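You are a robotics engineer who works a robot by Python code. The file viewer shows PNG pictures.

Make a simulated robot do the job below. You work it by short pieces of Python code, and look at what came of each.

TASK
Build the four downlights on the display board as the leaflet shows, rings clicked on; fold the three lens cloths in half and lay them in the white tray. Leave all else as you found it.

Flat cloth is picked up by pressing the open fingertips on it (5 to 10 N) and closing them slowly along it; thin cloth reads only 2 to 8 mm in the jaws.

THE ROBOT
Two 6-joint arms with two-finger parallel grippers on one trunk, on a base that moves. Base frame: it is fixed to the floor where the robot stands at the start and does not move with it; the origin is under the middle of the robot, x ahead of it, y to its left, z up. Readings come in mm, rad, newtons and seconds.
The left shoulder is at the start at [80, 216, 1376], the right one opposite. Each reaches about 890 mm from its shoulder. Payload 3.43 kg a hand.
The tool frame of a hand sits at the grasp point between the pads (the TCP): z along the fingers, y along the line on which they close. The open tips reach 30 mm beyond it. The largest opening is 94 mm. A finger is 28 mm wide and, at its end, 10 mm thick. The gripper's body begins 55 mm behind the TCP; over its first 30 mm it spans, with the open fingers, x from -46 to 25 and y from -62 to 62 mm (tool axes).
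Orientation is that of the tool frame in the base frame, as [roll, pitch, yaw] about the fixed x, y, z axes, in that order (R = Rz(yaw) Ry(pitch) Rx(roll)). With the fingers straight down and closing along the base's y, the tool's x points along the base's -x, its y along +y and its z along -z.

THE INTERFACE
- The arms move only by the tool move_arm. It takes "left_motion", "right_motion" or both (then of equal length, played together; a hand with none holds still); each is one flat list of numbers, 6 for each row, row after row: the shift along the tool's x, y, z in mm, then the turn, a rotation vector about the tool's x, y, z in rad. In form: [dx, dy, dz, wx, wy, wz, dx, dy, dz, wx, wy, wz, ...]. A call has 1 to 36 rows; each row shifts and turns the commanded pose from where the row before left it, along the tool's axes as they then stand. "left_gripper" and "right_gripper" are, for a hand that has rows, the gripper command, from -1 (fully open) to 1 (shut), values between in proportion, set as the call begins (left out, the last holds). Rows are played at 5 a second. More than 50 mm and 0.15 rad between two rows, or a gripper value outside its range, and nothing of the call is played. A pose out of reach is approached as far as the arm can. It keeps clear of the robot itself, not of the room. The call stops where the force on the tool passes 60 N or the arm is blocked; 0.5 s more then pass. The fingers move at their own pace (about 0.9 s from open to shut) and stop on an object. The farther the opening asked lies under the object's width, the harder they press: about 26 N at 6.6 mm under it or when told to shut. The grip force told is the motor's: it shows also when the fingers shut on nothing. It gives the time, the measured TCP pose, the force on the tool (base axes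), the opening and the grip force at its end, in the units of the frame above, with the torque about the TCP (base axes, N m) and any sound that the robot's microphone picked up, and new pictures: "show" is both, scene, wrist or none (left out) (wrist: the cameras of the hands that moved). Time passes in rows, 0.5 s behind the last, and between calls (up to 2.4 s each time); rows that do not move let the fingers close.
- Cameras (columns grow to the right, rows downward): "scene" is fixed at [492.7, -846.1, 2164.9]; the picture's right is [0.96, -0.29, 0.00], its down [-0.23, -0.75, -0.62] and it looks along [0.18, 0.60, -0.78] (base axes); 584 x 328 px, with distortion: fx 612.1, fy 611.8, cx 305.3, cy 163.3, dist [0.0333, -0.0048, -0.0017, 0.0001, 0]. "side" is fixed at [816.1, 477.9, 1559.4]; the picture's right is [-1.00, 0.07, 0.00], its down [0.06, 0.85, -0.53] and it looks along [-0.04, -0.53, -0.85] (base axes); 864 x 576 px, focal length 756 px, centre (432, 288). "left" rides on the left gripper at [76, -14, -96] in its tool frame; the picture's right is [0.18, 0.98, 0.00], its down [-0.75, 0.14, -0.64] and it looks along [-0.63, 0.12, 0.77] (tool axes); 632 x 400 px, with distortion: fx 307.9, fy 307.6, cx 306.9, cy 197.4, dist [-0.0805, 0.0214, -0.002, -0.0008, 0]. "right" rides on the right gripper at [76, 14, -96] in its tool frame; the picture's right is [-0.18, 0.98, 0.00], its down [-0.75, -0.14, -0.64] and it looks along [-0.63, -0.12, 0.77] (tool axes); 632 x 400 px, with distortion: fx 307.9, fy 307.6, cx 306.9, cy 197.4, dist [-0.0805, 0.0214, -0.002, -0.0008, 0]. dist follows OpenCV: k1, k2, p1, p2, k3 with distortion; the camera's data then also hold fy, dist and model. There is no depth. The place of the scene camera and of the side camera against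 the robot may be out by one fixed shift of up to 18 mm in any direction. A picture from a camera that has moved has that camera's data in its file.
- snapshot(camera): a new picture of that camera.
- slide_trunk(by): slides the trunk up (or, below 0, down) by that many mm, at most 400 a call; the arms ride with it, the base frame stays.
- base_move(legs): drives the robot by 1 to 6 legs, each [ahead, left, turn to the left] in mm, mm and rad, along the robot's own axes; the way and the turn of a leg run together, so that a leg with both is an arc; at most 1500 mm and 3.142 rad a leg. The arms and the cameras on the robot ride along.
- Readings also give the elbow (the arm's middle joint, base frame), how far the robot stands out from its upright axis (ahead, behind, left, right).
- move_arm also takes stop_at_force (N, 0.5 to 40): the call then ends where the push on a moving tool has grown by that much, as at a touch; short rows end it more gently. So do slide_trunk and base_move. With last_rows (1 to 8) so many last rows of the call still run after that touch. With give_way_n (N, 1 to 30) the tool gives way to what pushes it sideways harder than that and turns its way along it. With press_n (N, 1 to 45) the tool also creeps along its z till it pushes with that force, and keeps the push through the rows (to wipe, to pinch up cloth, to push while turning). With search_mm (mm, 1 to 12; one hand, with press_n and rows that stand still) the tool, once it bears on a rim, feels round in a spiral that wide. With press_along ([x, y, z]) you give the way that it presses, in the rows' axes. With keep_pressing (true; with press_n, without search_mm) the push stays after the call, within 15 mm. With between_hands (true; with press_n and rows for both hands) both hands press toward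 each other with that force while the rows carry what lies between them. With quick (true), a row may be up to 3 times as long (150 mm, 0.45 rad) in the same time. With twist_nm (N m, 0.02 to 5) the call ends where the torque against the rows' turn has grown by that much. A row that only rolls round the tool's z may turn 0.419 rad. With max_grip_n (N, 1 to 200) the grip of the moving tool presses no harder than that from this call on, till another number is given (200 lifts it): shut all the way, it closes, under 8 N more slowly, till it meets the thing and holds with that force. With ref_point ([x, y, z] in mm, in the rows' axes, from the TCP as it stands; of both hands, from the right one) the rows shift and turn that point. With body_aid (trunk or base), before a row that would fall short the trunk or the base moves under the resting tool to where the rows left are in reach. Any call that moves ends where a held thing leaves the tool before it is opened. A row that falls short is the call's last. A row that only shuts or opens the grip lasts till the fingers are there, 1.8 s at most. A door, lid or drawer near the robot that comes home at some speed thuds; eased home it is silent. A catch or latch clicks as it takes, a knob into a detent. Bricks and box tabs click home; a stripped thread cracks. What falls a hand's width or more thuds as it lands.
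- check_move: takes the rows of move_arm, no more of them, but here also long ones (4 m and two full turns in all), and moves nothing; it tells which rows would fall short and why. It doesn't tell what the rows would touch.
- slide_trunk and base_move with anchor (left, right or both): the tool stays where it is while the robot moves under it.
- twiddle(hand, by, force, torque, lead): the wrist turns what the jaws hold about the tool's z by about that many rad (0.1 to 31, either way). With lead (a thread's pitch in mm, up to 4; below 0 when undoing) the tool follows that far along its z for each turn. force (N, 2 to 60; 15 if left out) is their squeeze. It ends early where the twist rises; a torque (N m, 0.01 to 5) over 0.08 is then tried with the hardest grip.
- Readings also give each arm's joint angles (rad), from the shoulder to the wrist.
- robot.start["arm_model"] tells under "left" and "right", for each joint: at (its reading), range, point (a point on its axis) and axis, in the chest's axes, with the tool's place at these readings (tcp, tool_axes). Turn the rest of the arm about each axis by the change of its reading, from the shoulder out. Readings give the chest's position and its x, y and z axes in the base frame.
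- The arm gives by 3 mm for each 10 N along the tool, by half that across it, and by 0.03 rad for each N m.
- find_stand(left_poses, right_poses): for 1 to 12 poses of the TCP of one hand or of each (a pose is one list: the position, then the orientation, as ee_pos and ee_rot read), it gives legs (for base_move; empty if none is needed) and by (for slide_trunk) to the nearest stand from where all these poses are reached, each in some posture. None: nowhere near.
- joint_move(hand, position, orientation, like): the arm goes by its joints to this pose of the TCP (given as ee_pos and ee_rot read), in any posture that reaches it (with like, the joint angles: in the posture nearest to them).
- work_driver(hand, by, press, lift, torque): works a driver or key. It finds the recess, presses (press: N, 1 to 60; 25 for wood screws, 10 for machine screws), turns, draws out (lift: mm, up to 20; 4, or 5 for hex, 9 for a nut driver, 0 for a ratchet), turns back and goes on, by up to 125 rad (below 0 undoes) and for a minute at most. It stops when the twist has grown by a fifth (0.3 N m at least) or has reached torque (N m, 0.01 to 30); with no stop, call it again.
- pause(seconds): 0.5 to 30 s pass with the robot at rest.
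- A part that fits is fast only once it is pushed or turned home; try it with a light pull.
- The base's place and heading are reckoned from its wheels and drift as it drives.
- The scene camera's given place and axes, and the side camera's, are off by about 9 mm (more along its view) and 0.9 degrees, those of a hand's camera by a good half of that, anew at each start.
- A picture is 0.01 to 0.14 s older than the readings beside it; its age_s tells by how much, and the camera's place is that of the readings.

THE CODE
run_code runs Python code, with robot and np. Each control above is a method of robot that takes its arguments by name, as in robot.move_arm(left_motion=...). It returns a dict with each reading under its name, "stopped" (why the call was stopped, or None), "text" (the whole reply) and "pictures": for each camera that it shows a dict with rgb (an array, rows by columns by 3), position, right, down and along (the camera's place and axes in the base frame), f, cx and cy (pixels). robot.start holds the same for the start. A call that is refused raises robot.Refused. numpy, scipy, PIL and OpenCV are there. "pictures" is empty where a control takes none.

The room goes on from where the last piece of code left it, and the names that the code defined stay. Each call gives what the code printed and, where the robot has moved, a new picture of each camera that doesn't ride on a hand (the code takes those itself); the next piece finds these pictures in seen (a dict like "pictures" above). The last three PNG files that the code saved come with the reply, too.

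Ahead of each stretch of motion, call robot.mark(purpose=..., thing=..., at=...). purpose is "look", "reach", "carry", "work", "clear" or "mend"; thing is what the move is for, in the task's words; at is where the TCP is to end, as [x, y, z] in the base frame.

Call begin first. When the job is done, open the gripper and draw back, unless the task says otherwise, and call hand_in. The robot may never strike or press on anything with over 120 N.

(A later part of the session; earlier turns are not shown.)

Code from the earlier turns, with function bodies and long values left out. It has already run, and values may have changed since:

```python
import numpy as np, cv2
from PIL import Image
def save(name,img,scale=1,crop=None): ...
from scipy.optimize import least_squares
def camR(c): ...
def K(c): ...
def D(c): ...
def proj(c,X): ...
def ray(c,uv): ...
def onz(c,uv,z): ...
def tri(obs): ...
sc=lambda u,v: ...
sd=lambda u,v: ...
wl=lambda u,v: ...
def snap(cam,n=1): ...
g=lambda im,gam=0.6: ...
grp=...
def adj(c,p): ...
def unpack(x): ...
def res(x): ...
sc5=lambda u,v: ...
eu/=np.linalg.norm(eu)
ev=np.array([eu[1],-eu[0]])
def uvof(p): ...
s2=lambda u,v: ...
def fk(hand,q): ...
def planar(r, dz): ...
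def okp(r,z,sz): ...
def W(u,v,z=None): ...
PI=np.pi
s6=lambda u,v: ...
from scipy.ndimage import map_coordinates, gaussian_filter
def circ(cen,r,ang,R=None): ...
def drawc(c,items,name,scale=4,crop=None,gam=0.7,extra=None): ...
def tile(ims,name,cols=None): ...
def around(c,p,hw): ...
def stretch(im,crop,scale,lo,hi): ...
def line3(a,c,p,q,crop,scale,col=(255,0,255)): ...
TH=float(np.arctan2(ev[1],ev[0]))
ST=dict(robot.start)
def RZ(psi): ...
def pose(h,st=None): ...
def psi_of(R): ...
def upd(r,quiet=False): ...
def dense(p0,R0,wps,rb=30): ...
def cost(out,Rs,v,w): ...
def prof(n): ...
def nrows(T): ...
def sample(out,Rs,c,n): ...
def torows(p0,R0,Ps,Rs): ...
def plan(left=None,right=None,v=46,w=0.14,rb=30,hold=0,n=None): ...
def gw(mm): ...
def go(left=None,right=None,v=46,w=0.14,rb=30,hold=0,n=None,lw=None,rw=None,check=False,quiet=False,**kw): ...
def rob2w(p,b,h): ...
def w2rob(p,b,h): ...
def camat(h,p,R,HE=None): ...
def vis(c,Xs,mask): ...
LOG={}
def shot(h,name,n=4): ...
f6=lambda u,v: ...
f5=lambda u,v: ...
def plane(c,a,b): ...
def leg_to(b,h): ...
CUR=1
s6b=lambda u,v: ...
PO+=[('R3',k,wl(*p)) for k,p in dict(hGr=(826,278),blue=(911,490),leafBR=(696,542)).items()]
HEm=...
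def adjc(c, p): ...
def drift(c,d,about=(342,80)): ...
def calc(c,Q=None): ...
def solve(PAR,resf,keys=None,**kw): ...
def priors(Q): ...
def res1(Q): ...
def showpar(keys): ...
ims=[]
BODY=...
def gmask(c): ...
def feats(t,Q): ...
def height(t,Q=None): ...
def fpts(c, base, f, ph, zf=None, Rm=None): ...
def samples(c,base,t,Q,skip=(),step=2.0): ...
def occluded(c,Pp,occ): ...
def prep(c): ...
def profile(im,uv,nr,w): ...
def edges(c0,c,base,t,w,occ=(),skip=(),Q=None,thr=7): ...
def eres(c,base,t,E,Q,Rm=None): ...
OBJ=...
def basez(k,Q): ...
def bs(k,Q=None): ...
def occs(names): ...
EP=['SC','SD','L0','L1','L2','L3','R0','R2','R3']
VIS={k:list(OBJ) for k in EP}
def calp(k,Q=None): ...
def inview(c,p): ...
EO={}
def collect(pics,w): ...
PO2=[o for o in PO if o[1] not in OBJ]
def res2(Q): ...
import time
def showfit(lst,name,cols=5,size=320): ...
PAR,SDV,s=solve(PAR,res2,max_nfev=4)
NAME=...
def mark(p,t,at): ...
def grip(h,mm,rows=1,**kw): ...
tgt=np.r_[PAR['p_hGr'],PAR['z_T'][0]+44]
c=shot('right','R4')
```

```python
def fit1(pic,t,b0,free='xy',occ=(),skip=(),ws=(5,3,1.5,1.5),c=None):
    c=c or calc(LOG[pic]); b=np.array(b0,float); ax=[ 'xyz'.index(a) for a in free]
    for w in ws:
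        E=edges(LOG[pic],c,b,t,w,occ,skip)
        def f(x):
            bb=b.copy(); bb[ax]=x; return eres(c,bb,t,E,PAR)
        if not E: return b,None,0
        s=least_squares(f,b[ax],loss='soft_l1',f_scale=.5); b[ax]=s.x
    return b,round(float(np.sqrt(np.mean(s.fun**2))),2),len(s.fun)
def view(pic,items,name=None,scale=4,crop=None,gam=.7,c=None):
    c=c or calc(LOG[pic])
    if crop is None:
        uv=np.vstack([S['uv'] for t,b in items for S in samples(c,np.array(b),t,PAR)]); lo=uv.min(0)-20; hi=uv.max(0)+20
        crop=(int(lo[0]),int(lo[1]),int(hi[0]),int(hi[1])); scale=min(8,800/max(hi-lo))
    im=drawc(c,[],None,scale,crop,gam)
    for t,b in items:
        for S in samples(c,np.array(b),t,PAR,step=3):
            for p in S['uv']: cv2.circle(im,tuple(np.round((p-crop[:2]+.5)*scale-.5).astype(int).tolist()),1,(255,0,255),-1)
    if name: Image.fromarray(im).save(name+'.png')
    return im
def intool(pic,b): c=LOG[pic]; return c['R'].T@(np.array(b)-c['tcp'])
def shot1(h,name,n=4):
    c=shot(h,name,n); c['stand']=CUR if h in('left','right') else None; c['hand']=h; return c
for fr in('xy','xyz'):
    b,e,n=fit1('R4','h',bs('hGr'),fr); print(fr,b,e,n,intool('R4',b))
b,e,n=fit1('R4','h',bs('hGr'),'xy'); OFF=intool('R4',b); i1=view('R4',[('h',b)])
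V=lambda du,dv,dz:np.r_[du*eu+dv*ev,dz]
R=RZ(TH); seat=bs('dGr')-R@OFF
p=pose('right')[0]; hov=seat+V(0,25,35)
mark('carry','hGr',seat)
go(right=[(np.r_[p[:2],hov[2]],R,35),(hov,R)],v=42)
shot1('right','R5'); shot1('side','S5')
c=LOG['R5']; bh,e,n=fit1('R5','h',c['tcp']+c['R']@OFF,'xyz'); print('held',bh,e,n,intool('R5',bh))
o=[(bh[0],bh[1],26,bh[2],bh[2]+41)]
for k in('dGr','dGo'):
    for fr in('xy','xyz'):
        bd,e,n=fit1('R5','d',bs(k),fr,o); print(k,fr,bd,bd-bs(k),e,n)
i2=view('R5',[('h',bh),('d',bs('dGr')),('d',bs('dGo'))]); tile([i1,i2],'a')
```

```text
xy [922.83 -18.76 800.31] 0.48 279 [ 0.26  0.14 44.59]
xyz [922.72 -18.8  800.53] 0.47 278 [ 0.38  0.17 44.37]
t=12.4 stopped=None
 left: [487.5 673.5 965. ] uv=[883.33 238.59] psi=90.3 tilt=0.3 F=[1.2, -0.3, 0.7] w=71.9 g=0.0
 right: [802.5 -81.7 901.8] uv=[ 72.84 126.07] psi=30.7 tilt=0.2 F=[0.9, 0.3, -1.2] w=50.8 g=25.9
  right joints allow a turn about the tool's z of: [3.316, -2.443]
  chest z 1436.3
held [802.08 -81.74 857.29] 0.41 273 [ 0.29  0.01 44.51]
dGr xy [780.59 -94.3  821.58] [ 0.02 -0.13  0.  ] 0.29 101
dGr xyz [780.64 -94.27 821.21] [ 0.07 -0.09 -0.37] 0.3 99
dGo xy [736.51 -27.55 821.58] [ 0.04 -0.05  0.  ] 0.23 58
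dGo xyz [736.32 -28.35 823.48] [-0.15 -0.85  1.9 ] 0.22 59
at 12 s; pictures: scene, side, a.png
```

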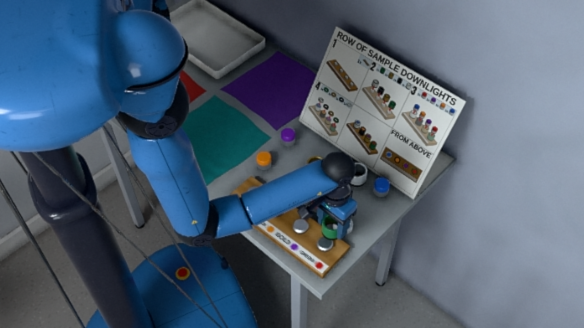

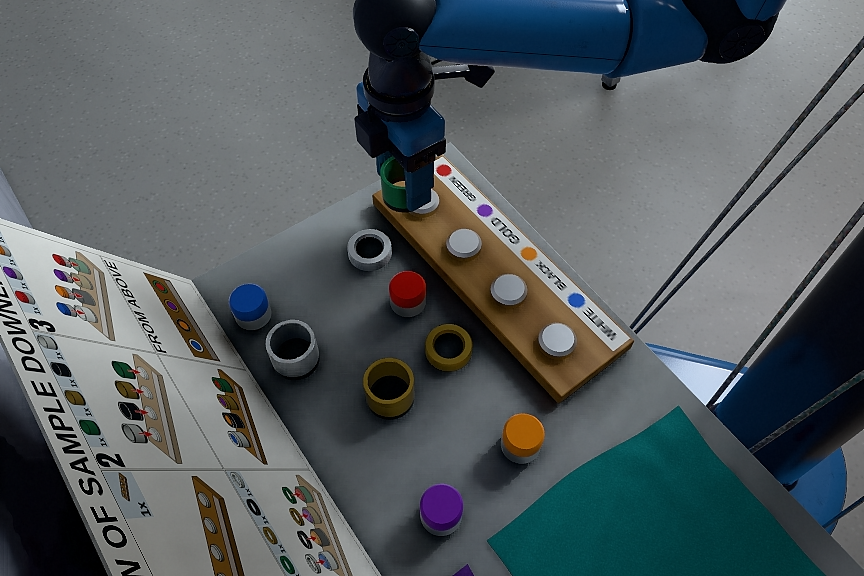

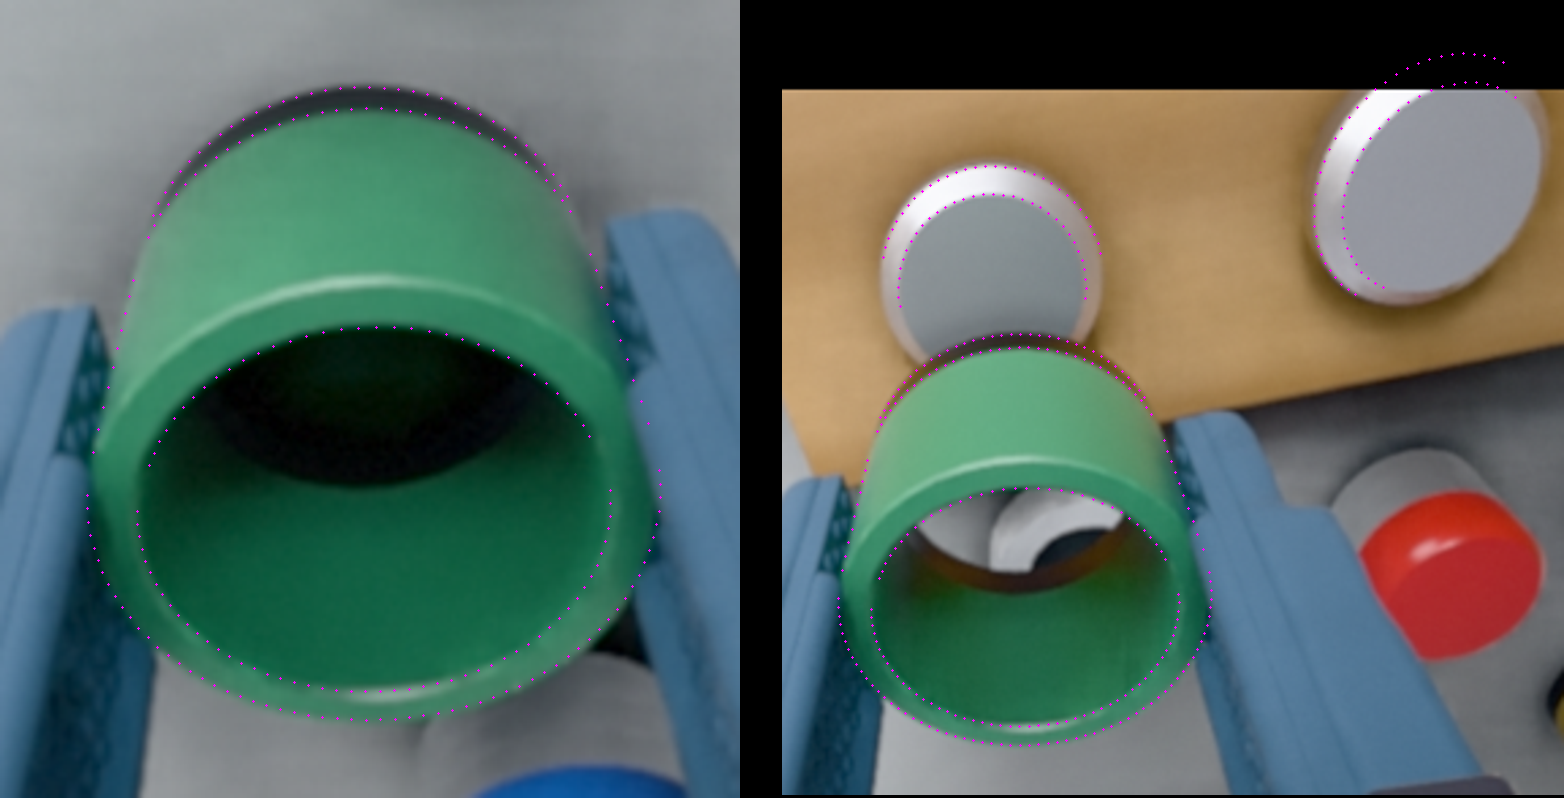

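```python
OFF=intool('R5',bh); seat=np.array([780.6,-94.3,PAR['z_b'][0]])-R@OFF; print('seat',seat)
go(right=[(seat+[0,0,26],R,15),(seat+[0,0,14],R)],v=16)
p=pose('right')[0]; print('err',p-seat)
def press(h,n,rows=7,dxy=(0,0),**kw):
    p,R_=pose(h); d=R_.T@np.r_[dxy,0]
    r=upd(robot.move_arm(**{h+'_motion':[float(x) for x in d]+[0.]*3+[0.]*6*(rows-1)},press_n=n,**kw)); return r
mark('work','hGr',seat)
r=press('right',15,8,(seat-p)[:2]); print(r['text']); print('vs seat',pose('right')[0]-seat)
shot1('right','R6'); c=LOG['R6']; bh,e,n=fit1('R6','h',c['tcp']+c['R']@OFF,'xyz'); print('held',bh,e,n,intool('R6',bh))
save('a',g(c['rgb'],.8),2.5)
```

```text
seat [780.86 -94.16 866.09]
t=13.4 stopped=None
 left: [487.5 673.5 964.9] uv=[883.33 238.59] psi=90.3 tilt=0.3 F=[1.1, -0.4, 0.6] w=71.9 g=0.1
 right: [781.4 -93.9 879.8] uv=[ 73.06 101.7 ] psi=30.2 tilt=0.5 F=[0.2, -0.2, -0.9] w=50.8 g=26.1
  right joints allow a turn about the tool's z of: [3.316, -2.443]
  chest z 1436.3
err [ 0.54  0.26 13.71]
t=15.2 stopped=None
 left: [486.4 673.8 964.6] uv=[884.15 237.79] psi=90.3 tilt=0.4 F=[-0.7, 0.4, -0.2] w=71.9 g=0.0
 right: [781.2 -93.7 866.9] uv=[ 73.33 101.63] psi=30.2 tilt=0.2 F=[0.6, 0.3, 14.9] w=50.8 g=25.7
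  right joints allow a turn about the tool's z of: [3.316, -2.443]
  chest z 1436.4
t: 15.2
left_ee_pos: [486.4, 673.8, 964.6]
left_ee_rot: [-3.136, -0.004, -1.566]
left_wrist_force: [-0.7, 0.4, -0.2]
left_mean force: [-0.36, 0.14, -0.04]
left_ft_torque: [-0.09, -0.21, -0.02]
left_gripper_width: 71.9
left_grip_force: 0.0
left_joint angles: [1.115, 0.094, 0.0, 1.88, 0.005, -1.976, 0.281]
left_elbow: [403.0, 379.0, 1079.0]
right_ee_pos: [781.2, -93.7, 866.9]
right_ee_rot: [-3.14, 0.004, -2.614]
right_wrist_force: [0.6, 0.3, 14.9]
right_mean force: [0.47, 0.1, 10.26]
right_ft_torque: [-0.11, 0.26, -0.01]
right_gripper_width: 50.8
right_grip_force: 25.7
right_joint angles: [0.12, -0.101, 0.0, 1.785, 0.0, -1.682, -0.466]
right_elbow: [462.0, -114.0, 1072.0]
right joints allow a turn about the tool's z of: [3.316, -2.443]
trunk travel left (down, up): [-768.0, 72.0]
robot x, y, heading: [341.6, 80.4, 0.178]
stands out: [450.0, 340.0, 610.0, 350.0]
chest position: [343.1, 84.6, 1436.4]
chest axes: [[0.9836, 0.1804, 0.0009], [-0.1804, 0.9836, -0.0007], [-0.001, 0.0005, 1.0]]
vs seat [0.34 0.46 0.81]
held [780.94 -93.76 822.63] 0.59 272 [ 0.44  0.15 44.27]
at 15 s; pictures: scene, side, a.png
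```

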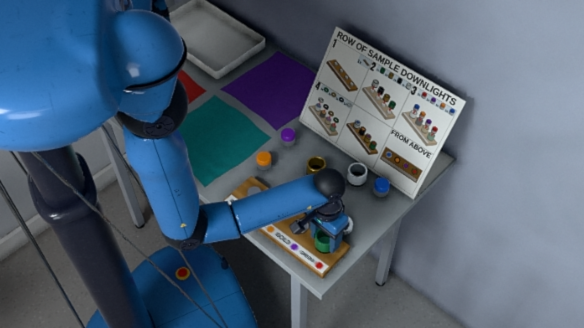

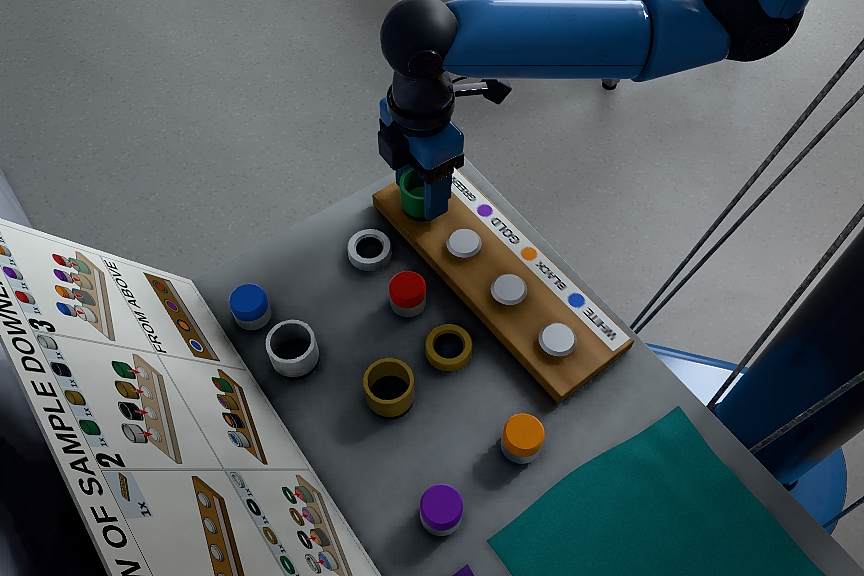

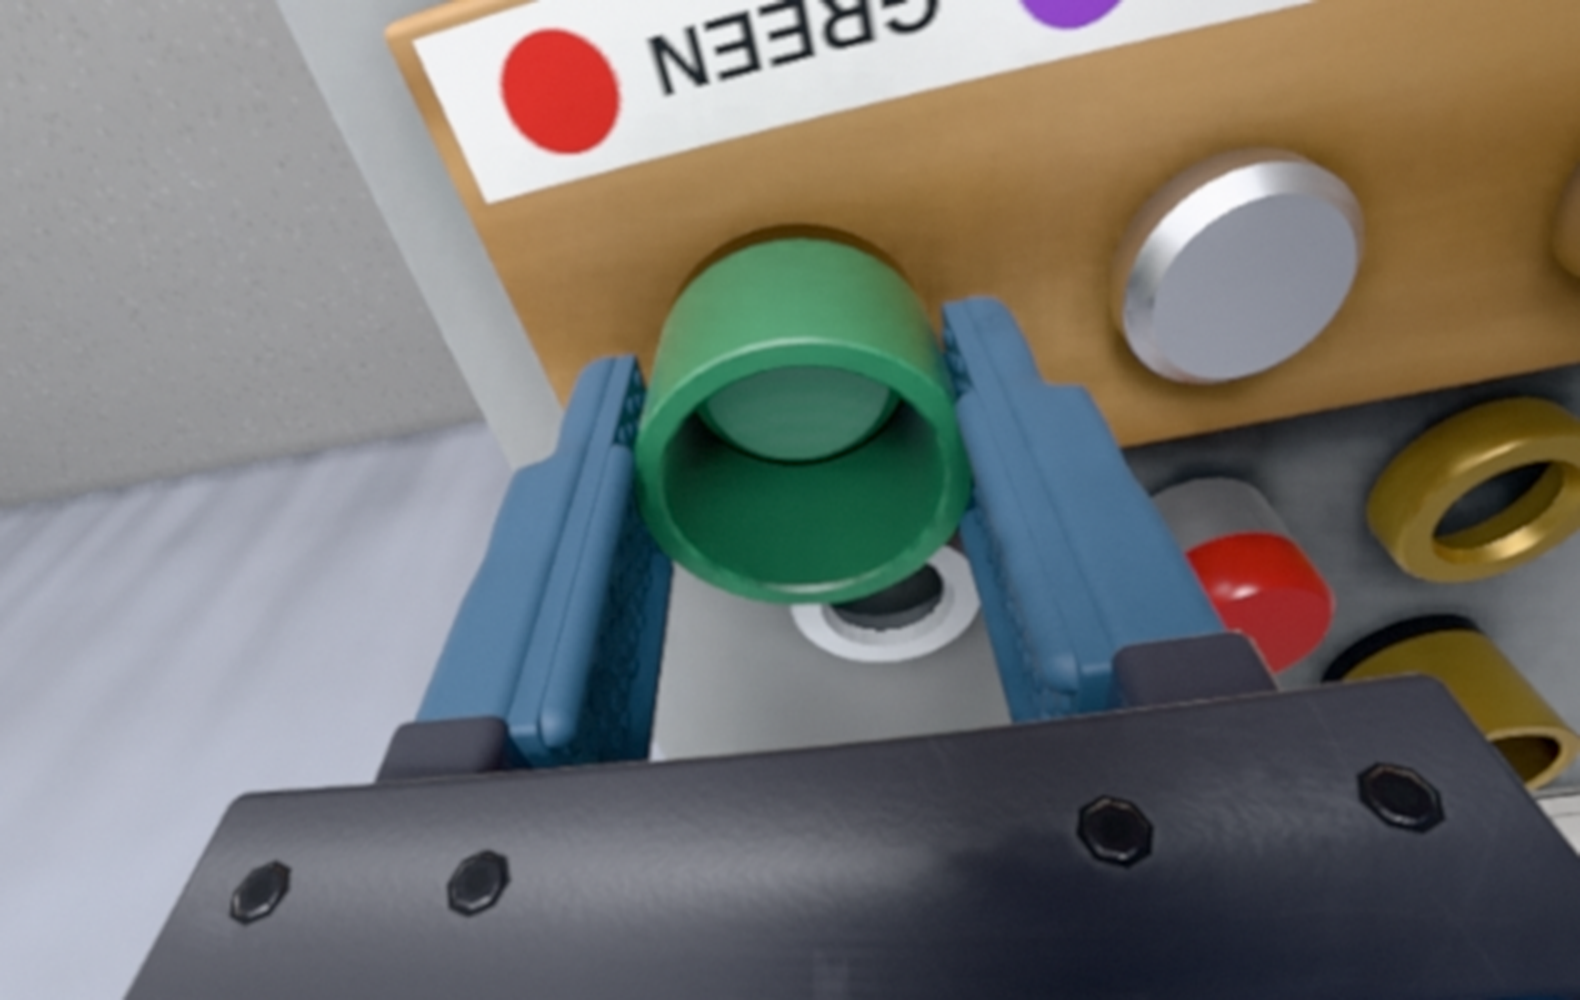

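```python
def pull(h,mm=2.0,hold=3):
    p,R_=pose(h); d=R_.T@[0,0,mm]
    r=upd(robot.move_arm(**{h+'_motion':[float(x) for x in d]+[0.]*3+[0.]*6*hold}))
    print('rose',(pose(h)[0]-p).round(2),'mean force',r.get(h+'_mean force')); return r
r=pull('right',2.0)
shot1('right','R7'); c=LOG['R7']; bh,e,n=fit1('R7','h',c['tcp']+c['R']@OFF,'xyz'); print('held',bh,e,n,intool('R7',bh))
for pic in('R6','R7'): print(pic,fit1(pic,'d',bs('dGo'),'xyz'))
```

```text
t=16.1 stopped=None
 left: [486.7 673.7 965.1] uv=[883.91 238.  ] psi=90.3 tilt=0.3 F=[-1.3, -2.4, 0.4] w=71.9 g=0.0
 right: [781.2 -93.6 866.9] uv=[ 73.42 101.68] psi=30.2 tilt=0.2 F=[-1.2, -0.4, 8.1] w=50.8 g=25.6
  right joints allow a turn about the tool's z of: [3.316, -2.443]
  chest z 1436.3
rose [0.  0.1 0. ] mean force [-1.13, -0.4, 8.26]
held [780.96 -93.8  822.68] 0.58 274 [ 0.4   0.11 44.22]
R6 (array([736.54, -27.57, 821.85]), 0.24, 100)
R7 (array([736.51, -27.65, 821.97]), 0.26, 99)
at 16 s; pictures: scene, side
```

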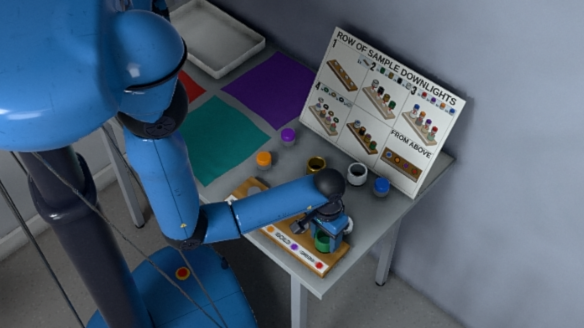

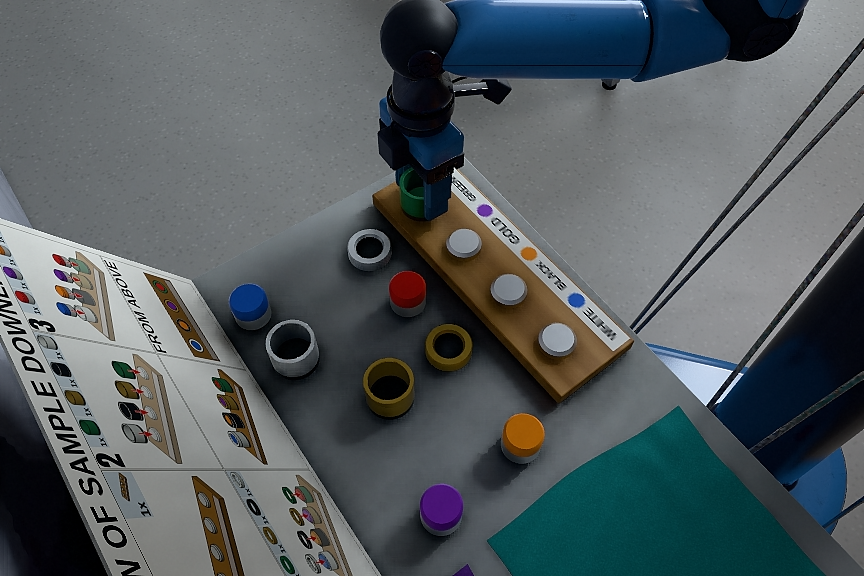

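```python
r=pull('right',4.0)
shot1('right','R8'); c=LOG['R8']; bh,e,n=fit1('R8','h',c['tcp']+c['R']@OFF,'xyz'); print('held',bh,e,n,intool('R8',bh))
print(fit1('R8','d',bs('dGo'),'xyz'))
```

```text
t=17.0 stopped=None
 left: [487.3 673.6 965.2] uv=[883.52 238.47] psi=90.3 tilt=0.3 F=[-0.8, -1.7, 0.3] w=71.9 g=0.0
 right: [780.6 -93.1 867. ] uv=[ 74.15 101.42] psi=30.2 tilt=0.2 F=[1.1, 0.2, 1.0] w=50.8 g=25.7
  right joints allow a turn about the tool's z of: [3.316, -2.443]
  chest z 1436.3
rose [-0.6  0.5  0.1] mean force [1.0, 0.13, 1.04]
held [780.23 -93.43 822.82] 0.56 275 [ 0.49  0.06 44.18]
(array([736.46, -27.78, 822.11]), 0.26, 99)
at 17 s; pictures: scene, side
```

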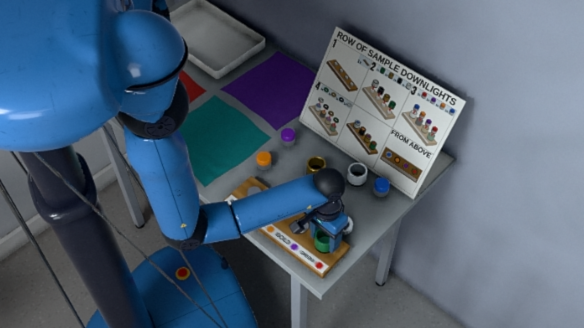

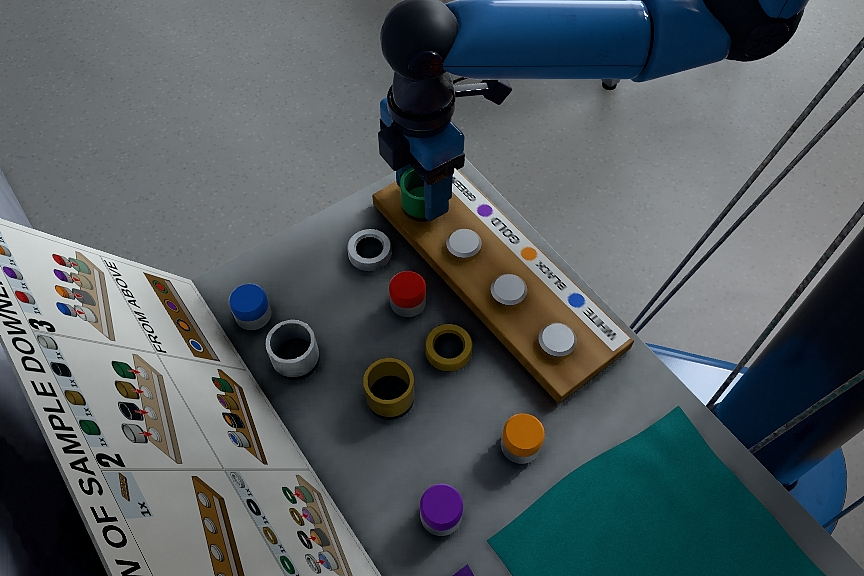

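```python
_feats=feats
def feats(t,Q):
    if t=='o': return [(Q['dim_o'][0],0,0,'full')]
    return _feats(t,Q)
_height=height
def height(t,Q=None): return 0 if t=='o' else _height(t,Q)
PAR['dim_o']=np.array([8.7])
for k in('rdot','pdot','bdot'): OBJ[k]='o'
PAR['p_odot']=(PAR['p_pdot']+PAR['p_bdot'])/2; OBJ['odot']='o'
def basez(k,Q): return Q['z_b'][0] if OBJ[k] in 'do' else Q['z_T'][0]
dots=['rdot','pdot','odot','bdot']
for k in EP: VIS[k]=VIS[k]+[d for d in dots if d not in VIS[k]]
def addpic(pic,vis):
    if pic not in EP: EP.append(pic)
    VIS[pic]=list(vis)
    if LOG[pic]['hand'] in('left','right'): PAR['n_'+pic]=np.zeros(6)
addpic('R5',['dGo','red','rGo']); addpic('R6',['dGo','rdot','pdot','rGo']); addpic('R4',['hW','blue'])
VIS['R4']=['hW']
PO2=[o for o in PO if o[1] not in OBJ]
for w in(2.5,1.5):
    collect(EP,w); PAR,SDV,s=solve(PAR,res2,max_nfev=4); print(len(s.fun),np.std(s.fun))
showpar([k for k in PAR if not k.startswith(('p_','n_'))]+['n_R5','n_R6'])
c=calp('R6'); print('housing in R6',fit1('R6','h',bh,'xyz',c=c))
showfit([k for k in EO if k[0] in('R5','R6','R4') or (k[1] in dots and k[0]!='SC')],'a',6,260)
```

```text
4663 0.4964687542320172
4670 0.37261612305815917
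cam_scene [ 1.41  3.71 19.22  0.11 -0.18  0.79] +- [4.73 5.57 3.59 0.19 0.15 0.1 ]
cam_side [ 1.59  6.27 10.76  0.   -0.36 -0.02] +- [1.8  1.88 1.43 0.11 0.11 0.07]
cam_left [-4.54 -3.02 -0.46 -0.03 -0.1   0.5 ] +- [0.27 0.43 1.53 0.1  0.09 0.07]
cam_right [-5.38 -3.71  9.51 -0.28 -0.09  0.3 ] +- [0.24 0.42 1.51 0.1  0.08 0.06]
drift0 [ 3.64 -2.07  0.07] +- [0.54 0.59 0.07]
fing [13.75  0.89 29.94] +- [0.17 0.46 0.41]
z_b [821.94] +- [1.4]
z_T [799.97] +- [1.42]
z_t [801.52] +- [1.51]
z_f [802.48] +- [2.58]
dim_h [25.94 21.05 41.11  6.87] +- [0.07 0.06 0.18 0.16]
dim_l [19.73 38.25 22.83] +- [0.07 0.24 0.21]
dim_r [25.76 16.76 14.39] +- [0.08 0.12 0.21]
dim_d [20.71 17.05 11.99  4.44] +- [0.07 0.07 0.21 0.16]
dim_o [9.12] +- [0.04]
n_R5 [-0.    0.04 -0.02 -0.   -0.   -0.  ] +- [0.27 0.29 0.31 0.   0.   0.  ]
n_R6 [ 0.11 -0.02  0.03  0.   -0.   -0.  ] +- [0.27 0.28 0.28 0.   0.   0.  ]
housing in R6 (array([780.93, -93.65, 822.12]), 0.57, 270)
at 17 s; pictures: a.png
```

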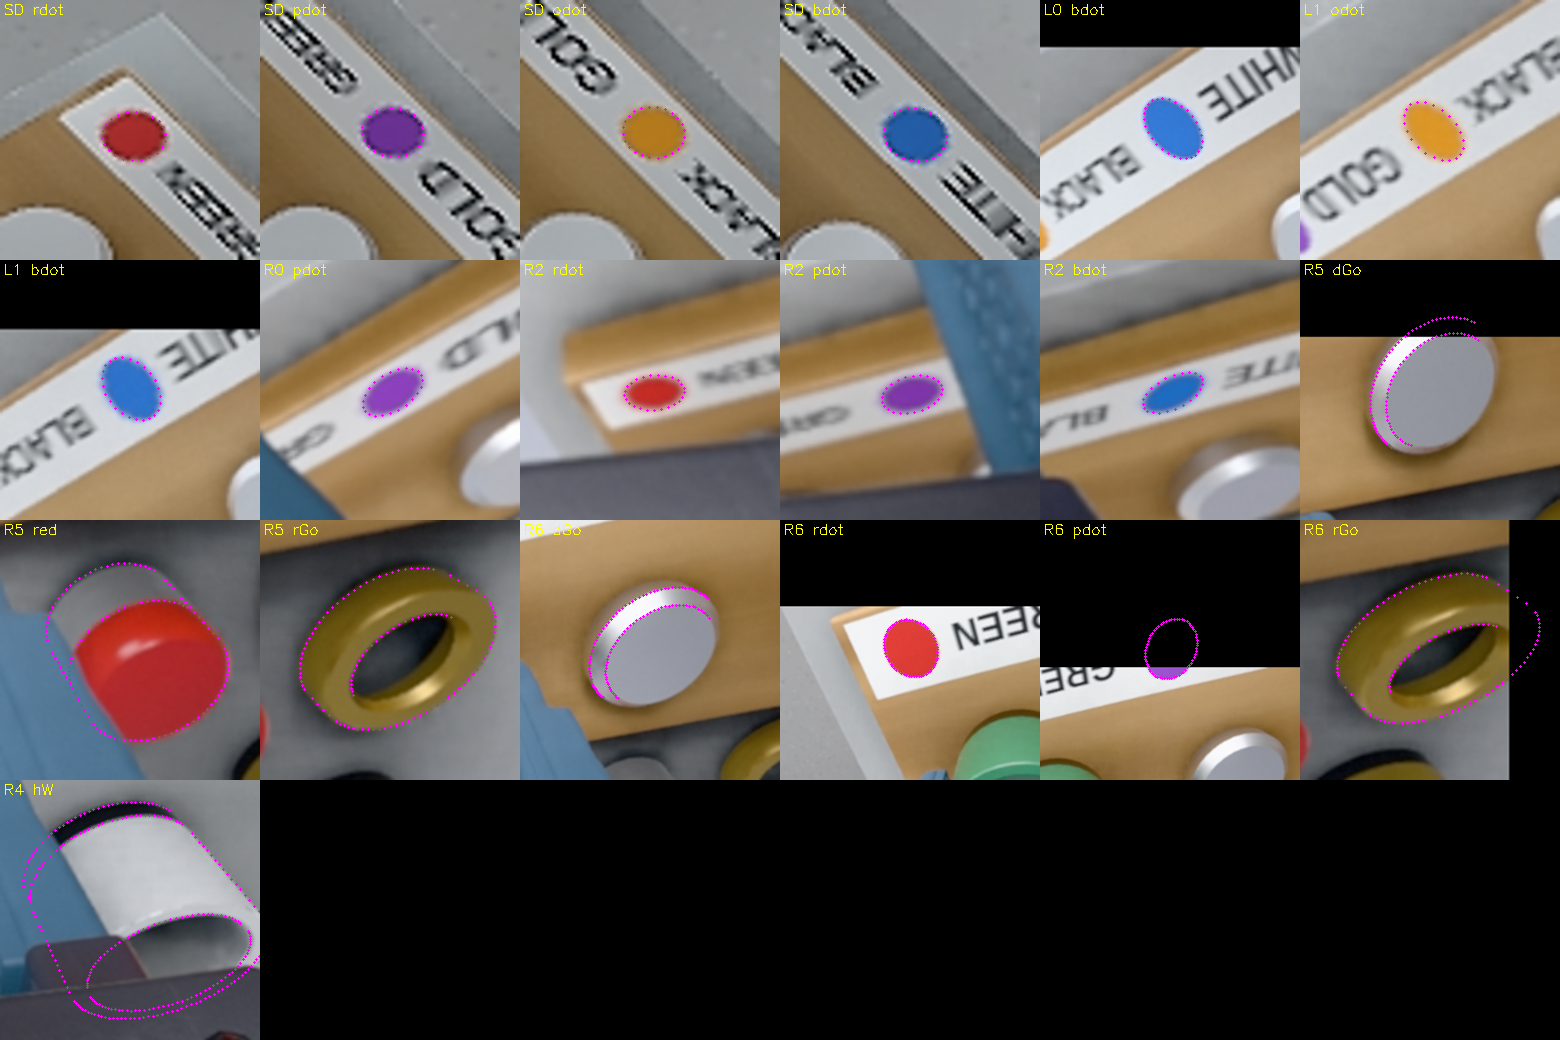

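```python
c3=calp('L3'); cs=calp('SC'); c2=calp('L2')
f7=lambda u,v:((u+.5)/7-.5,(v+.5)/7-.5)
for a,b in((wl(1507,660),f7(562,276)),(wl(1554,712),f7(553,250))):
    q,e=tri([(c3,a),(cs,b)]); print(uvof(q),q[2],e)
for k in OBJ: print(k,PAR['p_'+k],uvof(PAR['p_'+k]),SDV['p_'+k])
print(uvof(PAR['p_tabFL']),uvof(PAR['p_tablec']))
print('tray corner',uvof(onz(c3,wl(722,632),835)),uvof(onz(c3,wl(730,575),800)),uvof(onz(c3,wl(420,5),800)))
b=np.array(ST['chest position'][:2]); A=np.array(ST['chest axes'])
SL=b+80*A[0,:2]+216*A[1,:2]; SR=b+80*A[0,:2]-216*A[1,:2]; print(uvof(SL),uvof(SR))
for k in OBJ: print(k,np.linalg.norm(PAR['p_'+k]-SL).round(),np.linalg.norm(PAR['p_'+k]-SR).round(),end=' | ')
```

```text
[1033.75   73.79] 932.8005555075529 [np.float64(1.029906957471889), np.float64(1.0299069574721833)]
[1032.73   73.5 ] 949.2700816391259 [np.float64(0.3113687644970467), np.float64(0.3113687644972887)]
dW [648.12 105.57] [312.59  88.29] [0.74 0.53]
dK [692.37  39.  ] [232.76  92.57] [0.75 0.49]
dGo [736.55 -27.5 ] [153.04  96.82] [0.76 0.45]
dGr [780.72 -94.09] [ 73.25 101.02] [0.82 0.5 ]
hW [932.23  93.35] [157.67 326.76] [0.81 0.54]
hK [376.99 767.77] [1020.68  191.33] [1.76 2.53]
hGo [831.14 146.16] [254.53 266.54] [0.76 0.55]
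hGr [923.96 -18.02] [ 65.96 263.04] [0.82 0.48]
blue [981.07  35.74] [ 83.23 339.55] [0.86 0.54]
orange [699.99 210.29] [376.41 186.18] [0.74 0.59]
purple [787.35 276.14] [388.72 294.89] [0.77 0.66]
red [805.44  31.89] [169.17 186.33] [0.77 0.49]
rW [846.78 -41.61] [ 84.86 184.59] [0.8  0.48]
rK [301.66 709.31] [1008.62   96.74] [0.78 1.09]
rGo [764.17  94.99] [244.5  182.86] [0.75 0.52]
rGr [431.77 833.69] [1049.61  272.  ] [0.68 1.26]
rdot [ 749.87 -145.4 ] [44.73 48.38] [0.81 0.45]
pdot [705.97 -78.85] [124.36  44.39] [0.78 0.46]
bdot [617.55  54.05] [283.74  35.78] [0.76 0.54]
odot [661.68 -12.47] [204.03  39.98] [0.79 0.55]
[1109.56   -9.63] [-5.31  1.89]
tray corner [1052.65  324.71] [1052.72  322.55] [799.88 323.98]
[623.68 -34.69] [ 218.1  -183.48]
dW 335.0 288.0 | dK 411.0 276.0 | dGo 489.0 288.0 | dGr 567.0 319.0 | hW 590.0 514.0 | hK 457.0 886.0 | hGo 476.0 451.0 | hGr 632.0 472.0 | blue 657.0 540.0 | orange 332.0 402.0 | purple 405.0 508.0 | red 505.0 373.0 | rW 582.0 391.0 | rK 407.0 839.0 | rGo 437.0 367.0 | rGr 525.0 948.0 | rdot 585.0 290.0 | pdot 506.0 246.0 | bdot 347.0 229.0 | odot 426.0 224.0 |
at 17 s; pictures: none, as the robot has not moved
```

```python
def go(left=None,right=None,v=46,w=0.14,rb=30,hold=0,n=None,lw=None,rw=None,check=False,quiet=False,pre=0,safe=True,**kw):
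    m=plan(left,right,v,w,rb,hold,n)
    m={k:[0.]*6*pre+x for k,x in m.items()}
    if check or safe:
        t=robot.check_move(**m)['text']
        if check or 'every row is in reach' not in t:
            print({k:len(x)//6 for k,x in m.items()},t)
            if check: return
            raise RuntimeError('not in reach')
    if lw is not None: kw['left_gripper']=gw(lw)
    if rw is not None: kw['right_gripper']=gw(rw)
    r=upd(robot.move_arm(**m,**kw),quiet)
    if r['stopped']: print('STOPPED',r['stopped'])
    return r
_upd=upd
def upd(r,quiet=False):
    for k,v in r.items():
        if k!='pictures': ST[k]=v
    if quiet: return r
    s=[f"t={r.get('t')} stopped={r.get('stopped')} chest z {r.get('chest position',[0,0,0])[2]}"]
    for h in('left','right'):
        if h+'_ee_pos' in r:
            p,R=pose(h,r); s.append(f" {h[0]}: {p} uv={uvof(p)} dpsi={np.degrees(psi_of(R)-TH):.1f} tilt={np.degrees(np.arccos(min(1,-R[2,2]))):.1f} F={r[h+'_wrist_force']} w={r[h+'_gripper_width']} g={r[h+'_grip_force']}")
    known=('t:','left_','right_','trunk','robot x','stands','chest','at ','left joints','right joints')
    s+=['  '+l for l in r['text'].split('\n') if not l.startswith(known)]
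    print('\n'.join(s)); return r
RD=lambda d:RZ(TH+np.radians(d))
zT=PAR['z_T'][0]; zB=PAR['z_b'][0]
up=lambda p,z:np.r_[p[:2],z]
p=pose('right')[0]; tg=up(PAR['p_hGo'],zT+44); tk=up(PAR['p_hK'],zT+44)
mark('reach','hGo',tg)
go(right=[(up(p,915),None,20),(up(tg,915),RD(0),35),(tg,RD(0))],left=[(up(tk,905),RD(60))],rw=64,pre=1,v=42)
print(pose('right')[0]-tg)
shot1('left','L4'); shot1('right','R9')
bk,e,n=fit1('L4','h',bs('hK'),'xy',skip=(1,2,3)); print(bk,bk-bs('hK'),e,n,intool('L4',bk))
bg,e,n=fit1('R9','h',bs('hGo'),'xy'); print(bg,bg-bs('hGo'),e,n,intool('R9',bg))
tile([view('L4',[('h',bk)],gam=.45),view('R9',[('h',bg)])],'a'); save('b',g(LOG['L4']['rgb'],.7),2.5)
```

```text
t=20.1 stopped=None chest z 1436.3
 l: [376.8 767.9 904.8] uv=[1020.89  191.23] dpsi=59.7 tilt=0.1 F=[1.0, -1.3, 0.4] w=71.9 g=0.0
 r: [831.6 145.7 843.8] uv=[253.9 266.7] dpsi=0.1 tilt=0.3 F=[-1.9, -0.1, -0.1] w=63.7 g=0.0
[ 0.46 -0.46 -0.17]
[377.95 768.04 799.97] [0.96 0.27 0.  ] 0.41 116 [ -0.34  -1.32 104.83]
[831.29 146.34 799.97] [0.15 0.19 0.  ] 0.58 320 [-0.19  0.56 43.84]
at 20 s; pictures: scene, side, a.png, b.png
```

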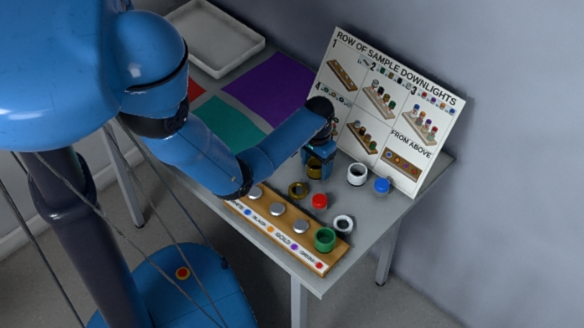

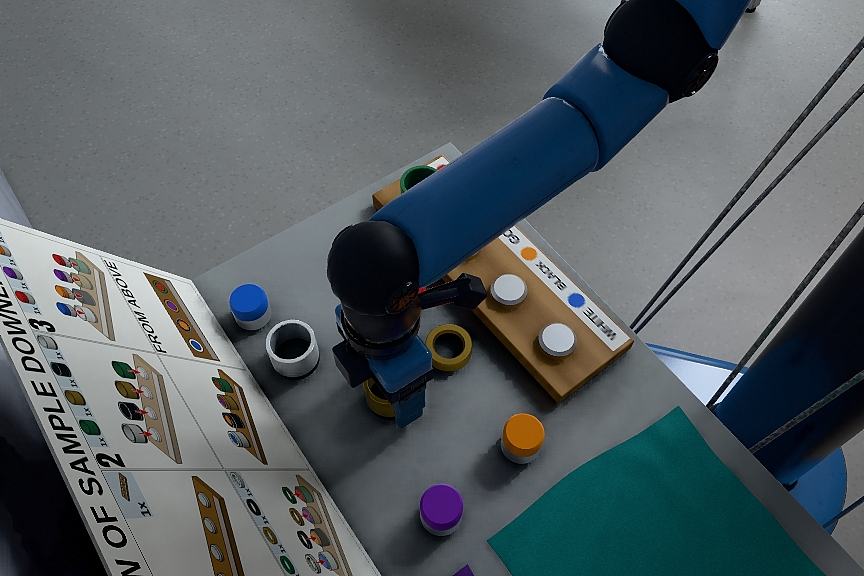

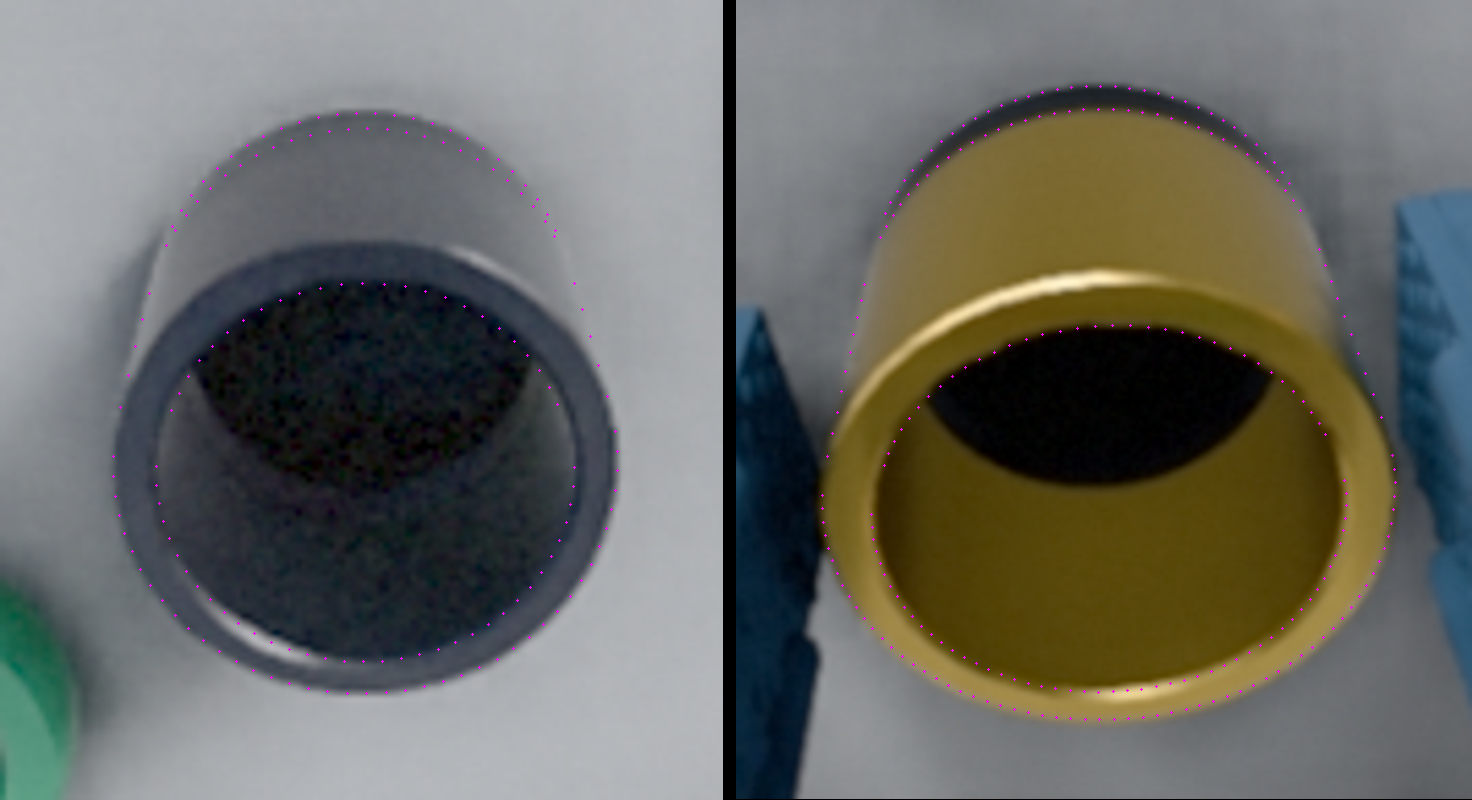

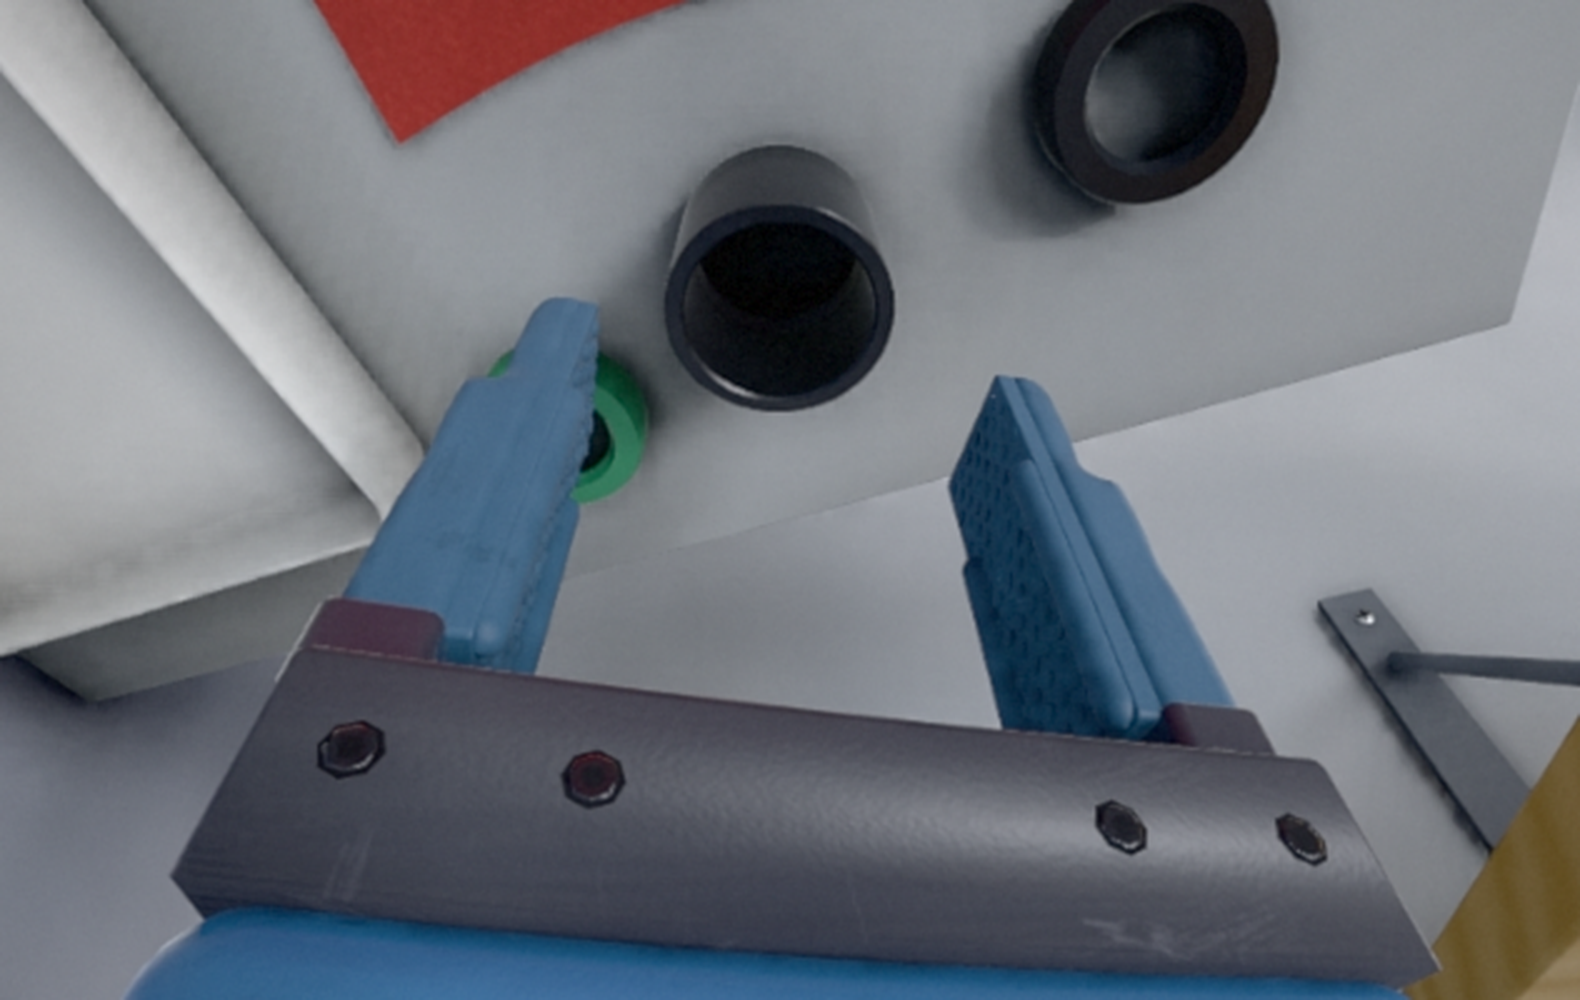

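```python
PAR['p_hK']=bk[:2]
tk=up(bk,zT+44); pr,Rr=pose('right')
m=plan(left=[(tk,RD(60))],v=16); n=len(m['left_motion'])//6; print(n)
mark('reach','hK',tk)
upd(robot.move_arm(**m,right_motion=[0.]*6*n,right_gripper=1.0))
shot1('right','R10'); bg,e,n=fit1('R10','h',bg,'xy'); OFF=intool('R10',bg); print(OFF,e,n)
R=RD(0); seat=bs('dGo')-R@OFF; hov=seat+V(0,25,35); p=pose('right')[0]
assert 48<ST['right_gripper_width']<53
m=plan(right=[(up(p,hov[2]+2),R,30),(hov,R)],v=42); n=len(m['right_motion'])//6
print(robot.check_move(**m)['text'])
mark('carry','hGo',seat)
upd(robot.move_arm(**m,left_motion=[0.]*6*n,left_gripper=1.0))
def held(pic,t,OFF,skip=()):
    c=LOG[pic]; bh,e,n=fit1(pic,t,c['tcp']+c['R']@OFF,'xyz',skip=skip,ws=(3,1.5,1.5)); o=intool(pic,bh); print('held',bh,e,n,o); return bh,o
shot1('right','R11'); bh,OFF=held('R11','h',OFF)
bd,e,n=fit1('R11','d',bs('dGo'),'xy',[(bh[0],bh[1],26,bh[2],bh[2]+41)]); print(bd,bd-bs('dGo'),e,n)
shot1('left','L5'); bk,e,n=fit1('L5','h',bk,'xy',skip=(3,)); OFFL=intool('L5',bk); print(OFFL,e,n)
tile([view('R11',[('h',bh),('d',bd)]),view('L5',[('h',bk)],gam=.45)],'a')
```

```text
6
t=21.6 stopped=None chest z 1436.3
 l: [378.3 768.1 843.6] uv=[1020.3   192.62] dpsi=60.2 tilt=0.1 F=[1.4, 0.6, 1.2] w=71.9 g=0.1
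 r: [831.  145.5 843.5] uv=[254.03 266.09] dpsi=0.1 tilt=0.3 F=[-1.7, -0.8, -0.6] w=50.8 g=26.2
[ 0.03 -0.13 43.53] 0.61 264
every row is in reach
t=23.4 stopped=None chest z 1436.3
 l: [378.4 767.4 844.1] uv=[1019.65  192.35] dpsi=60.4 tilt=0.1 F=[1.2, -0.5, 1.5] w=51.2 g=26.1
 r: [757.9 -14.7 900.8] uv=[153.21 121.71] dpsi=0.1 tilt=0.2 F=[0.7, 1.8, 0.2] w=50.8 g=26.0
held [757.93 -14.77 857.45] 0.61 244 [ 0.1   0.08 43.35]
[736.41 -27.61 821.94] [-0.14 -0.11  0.  ] 0.25 101
[-0.51 -0.15 44.14] 0.69 163
at 23 s; pictures: scene, side, a.png
```

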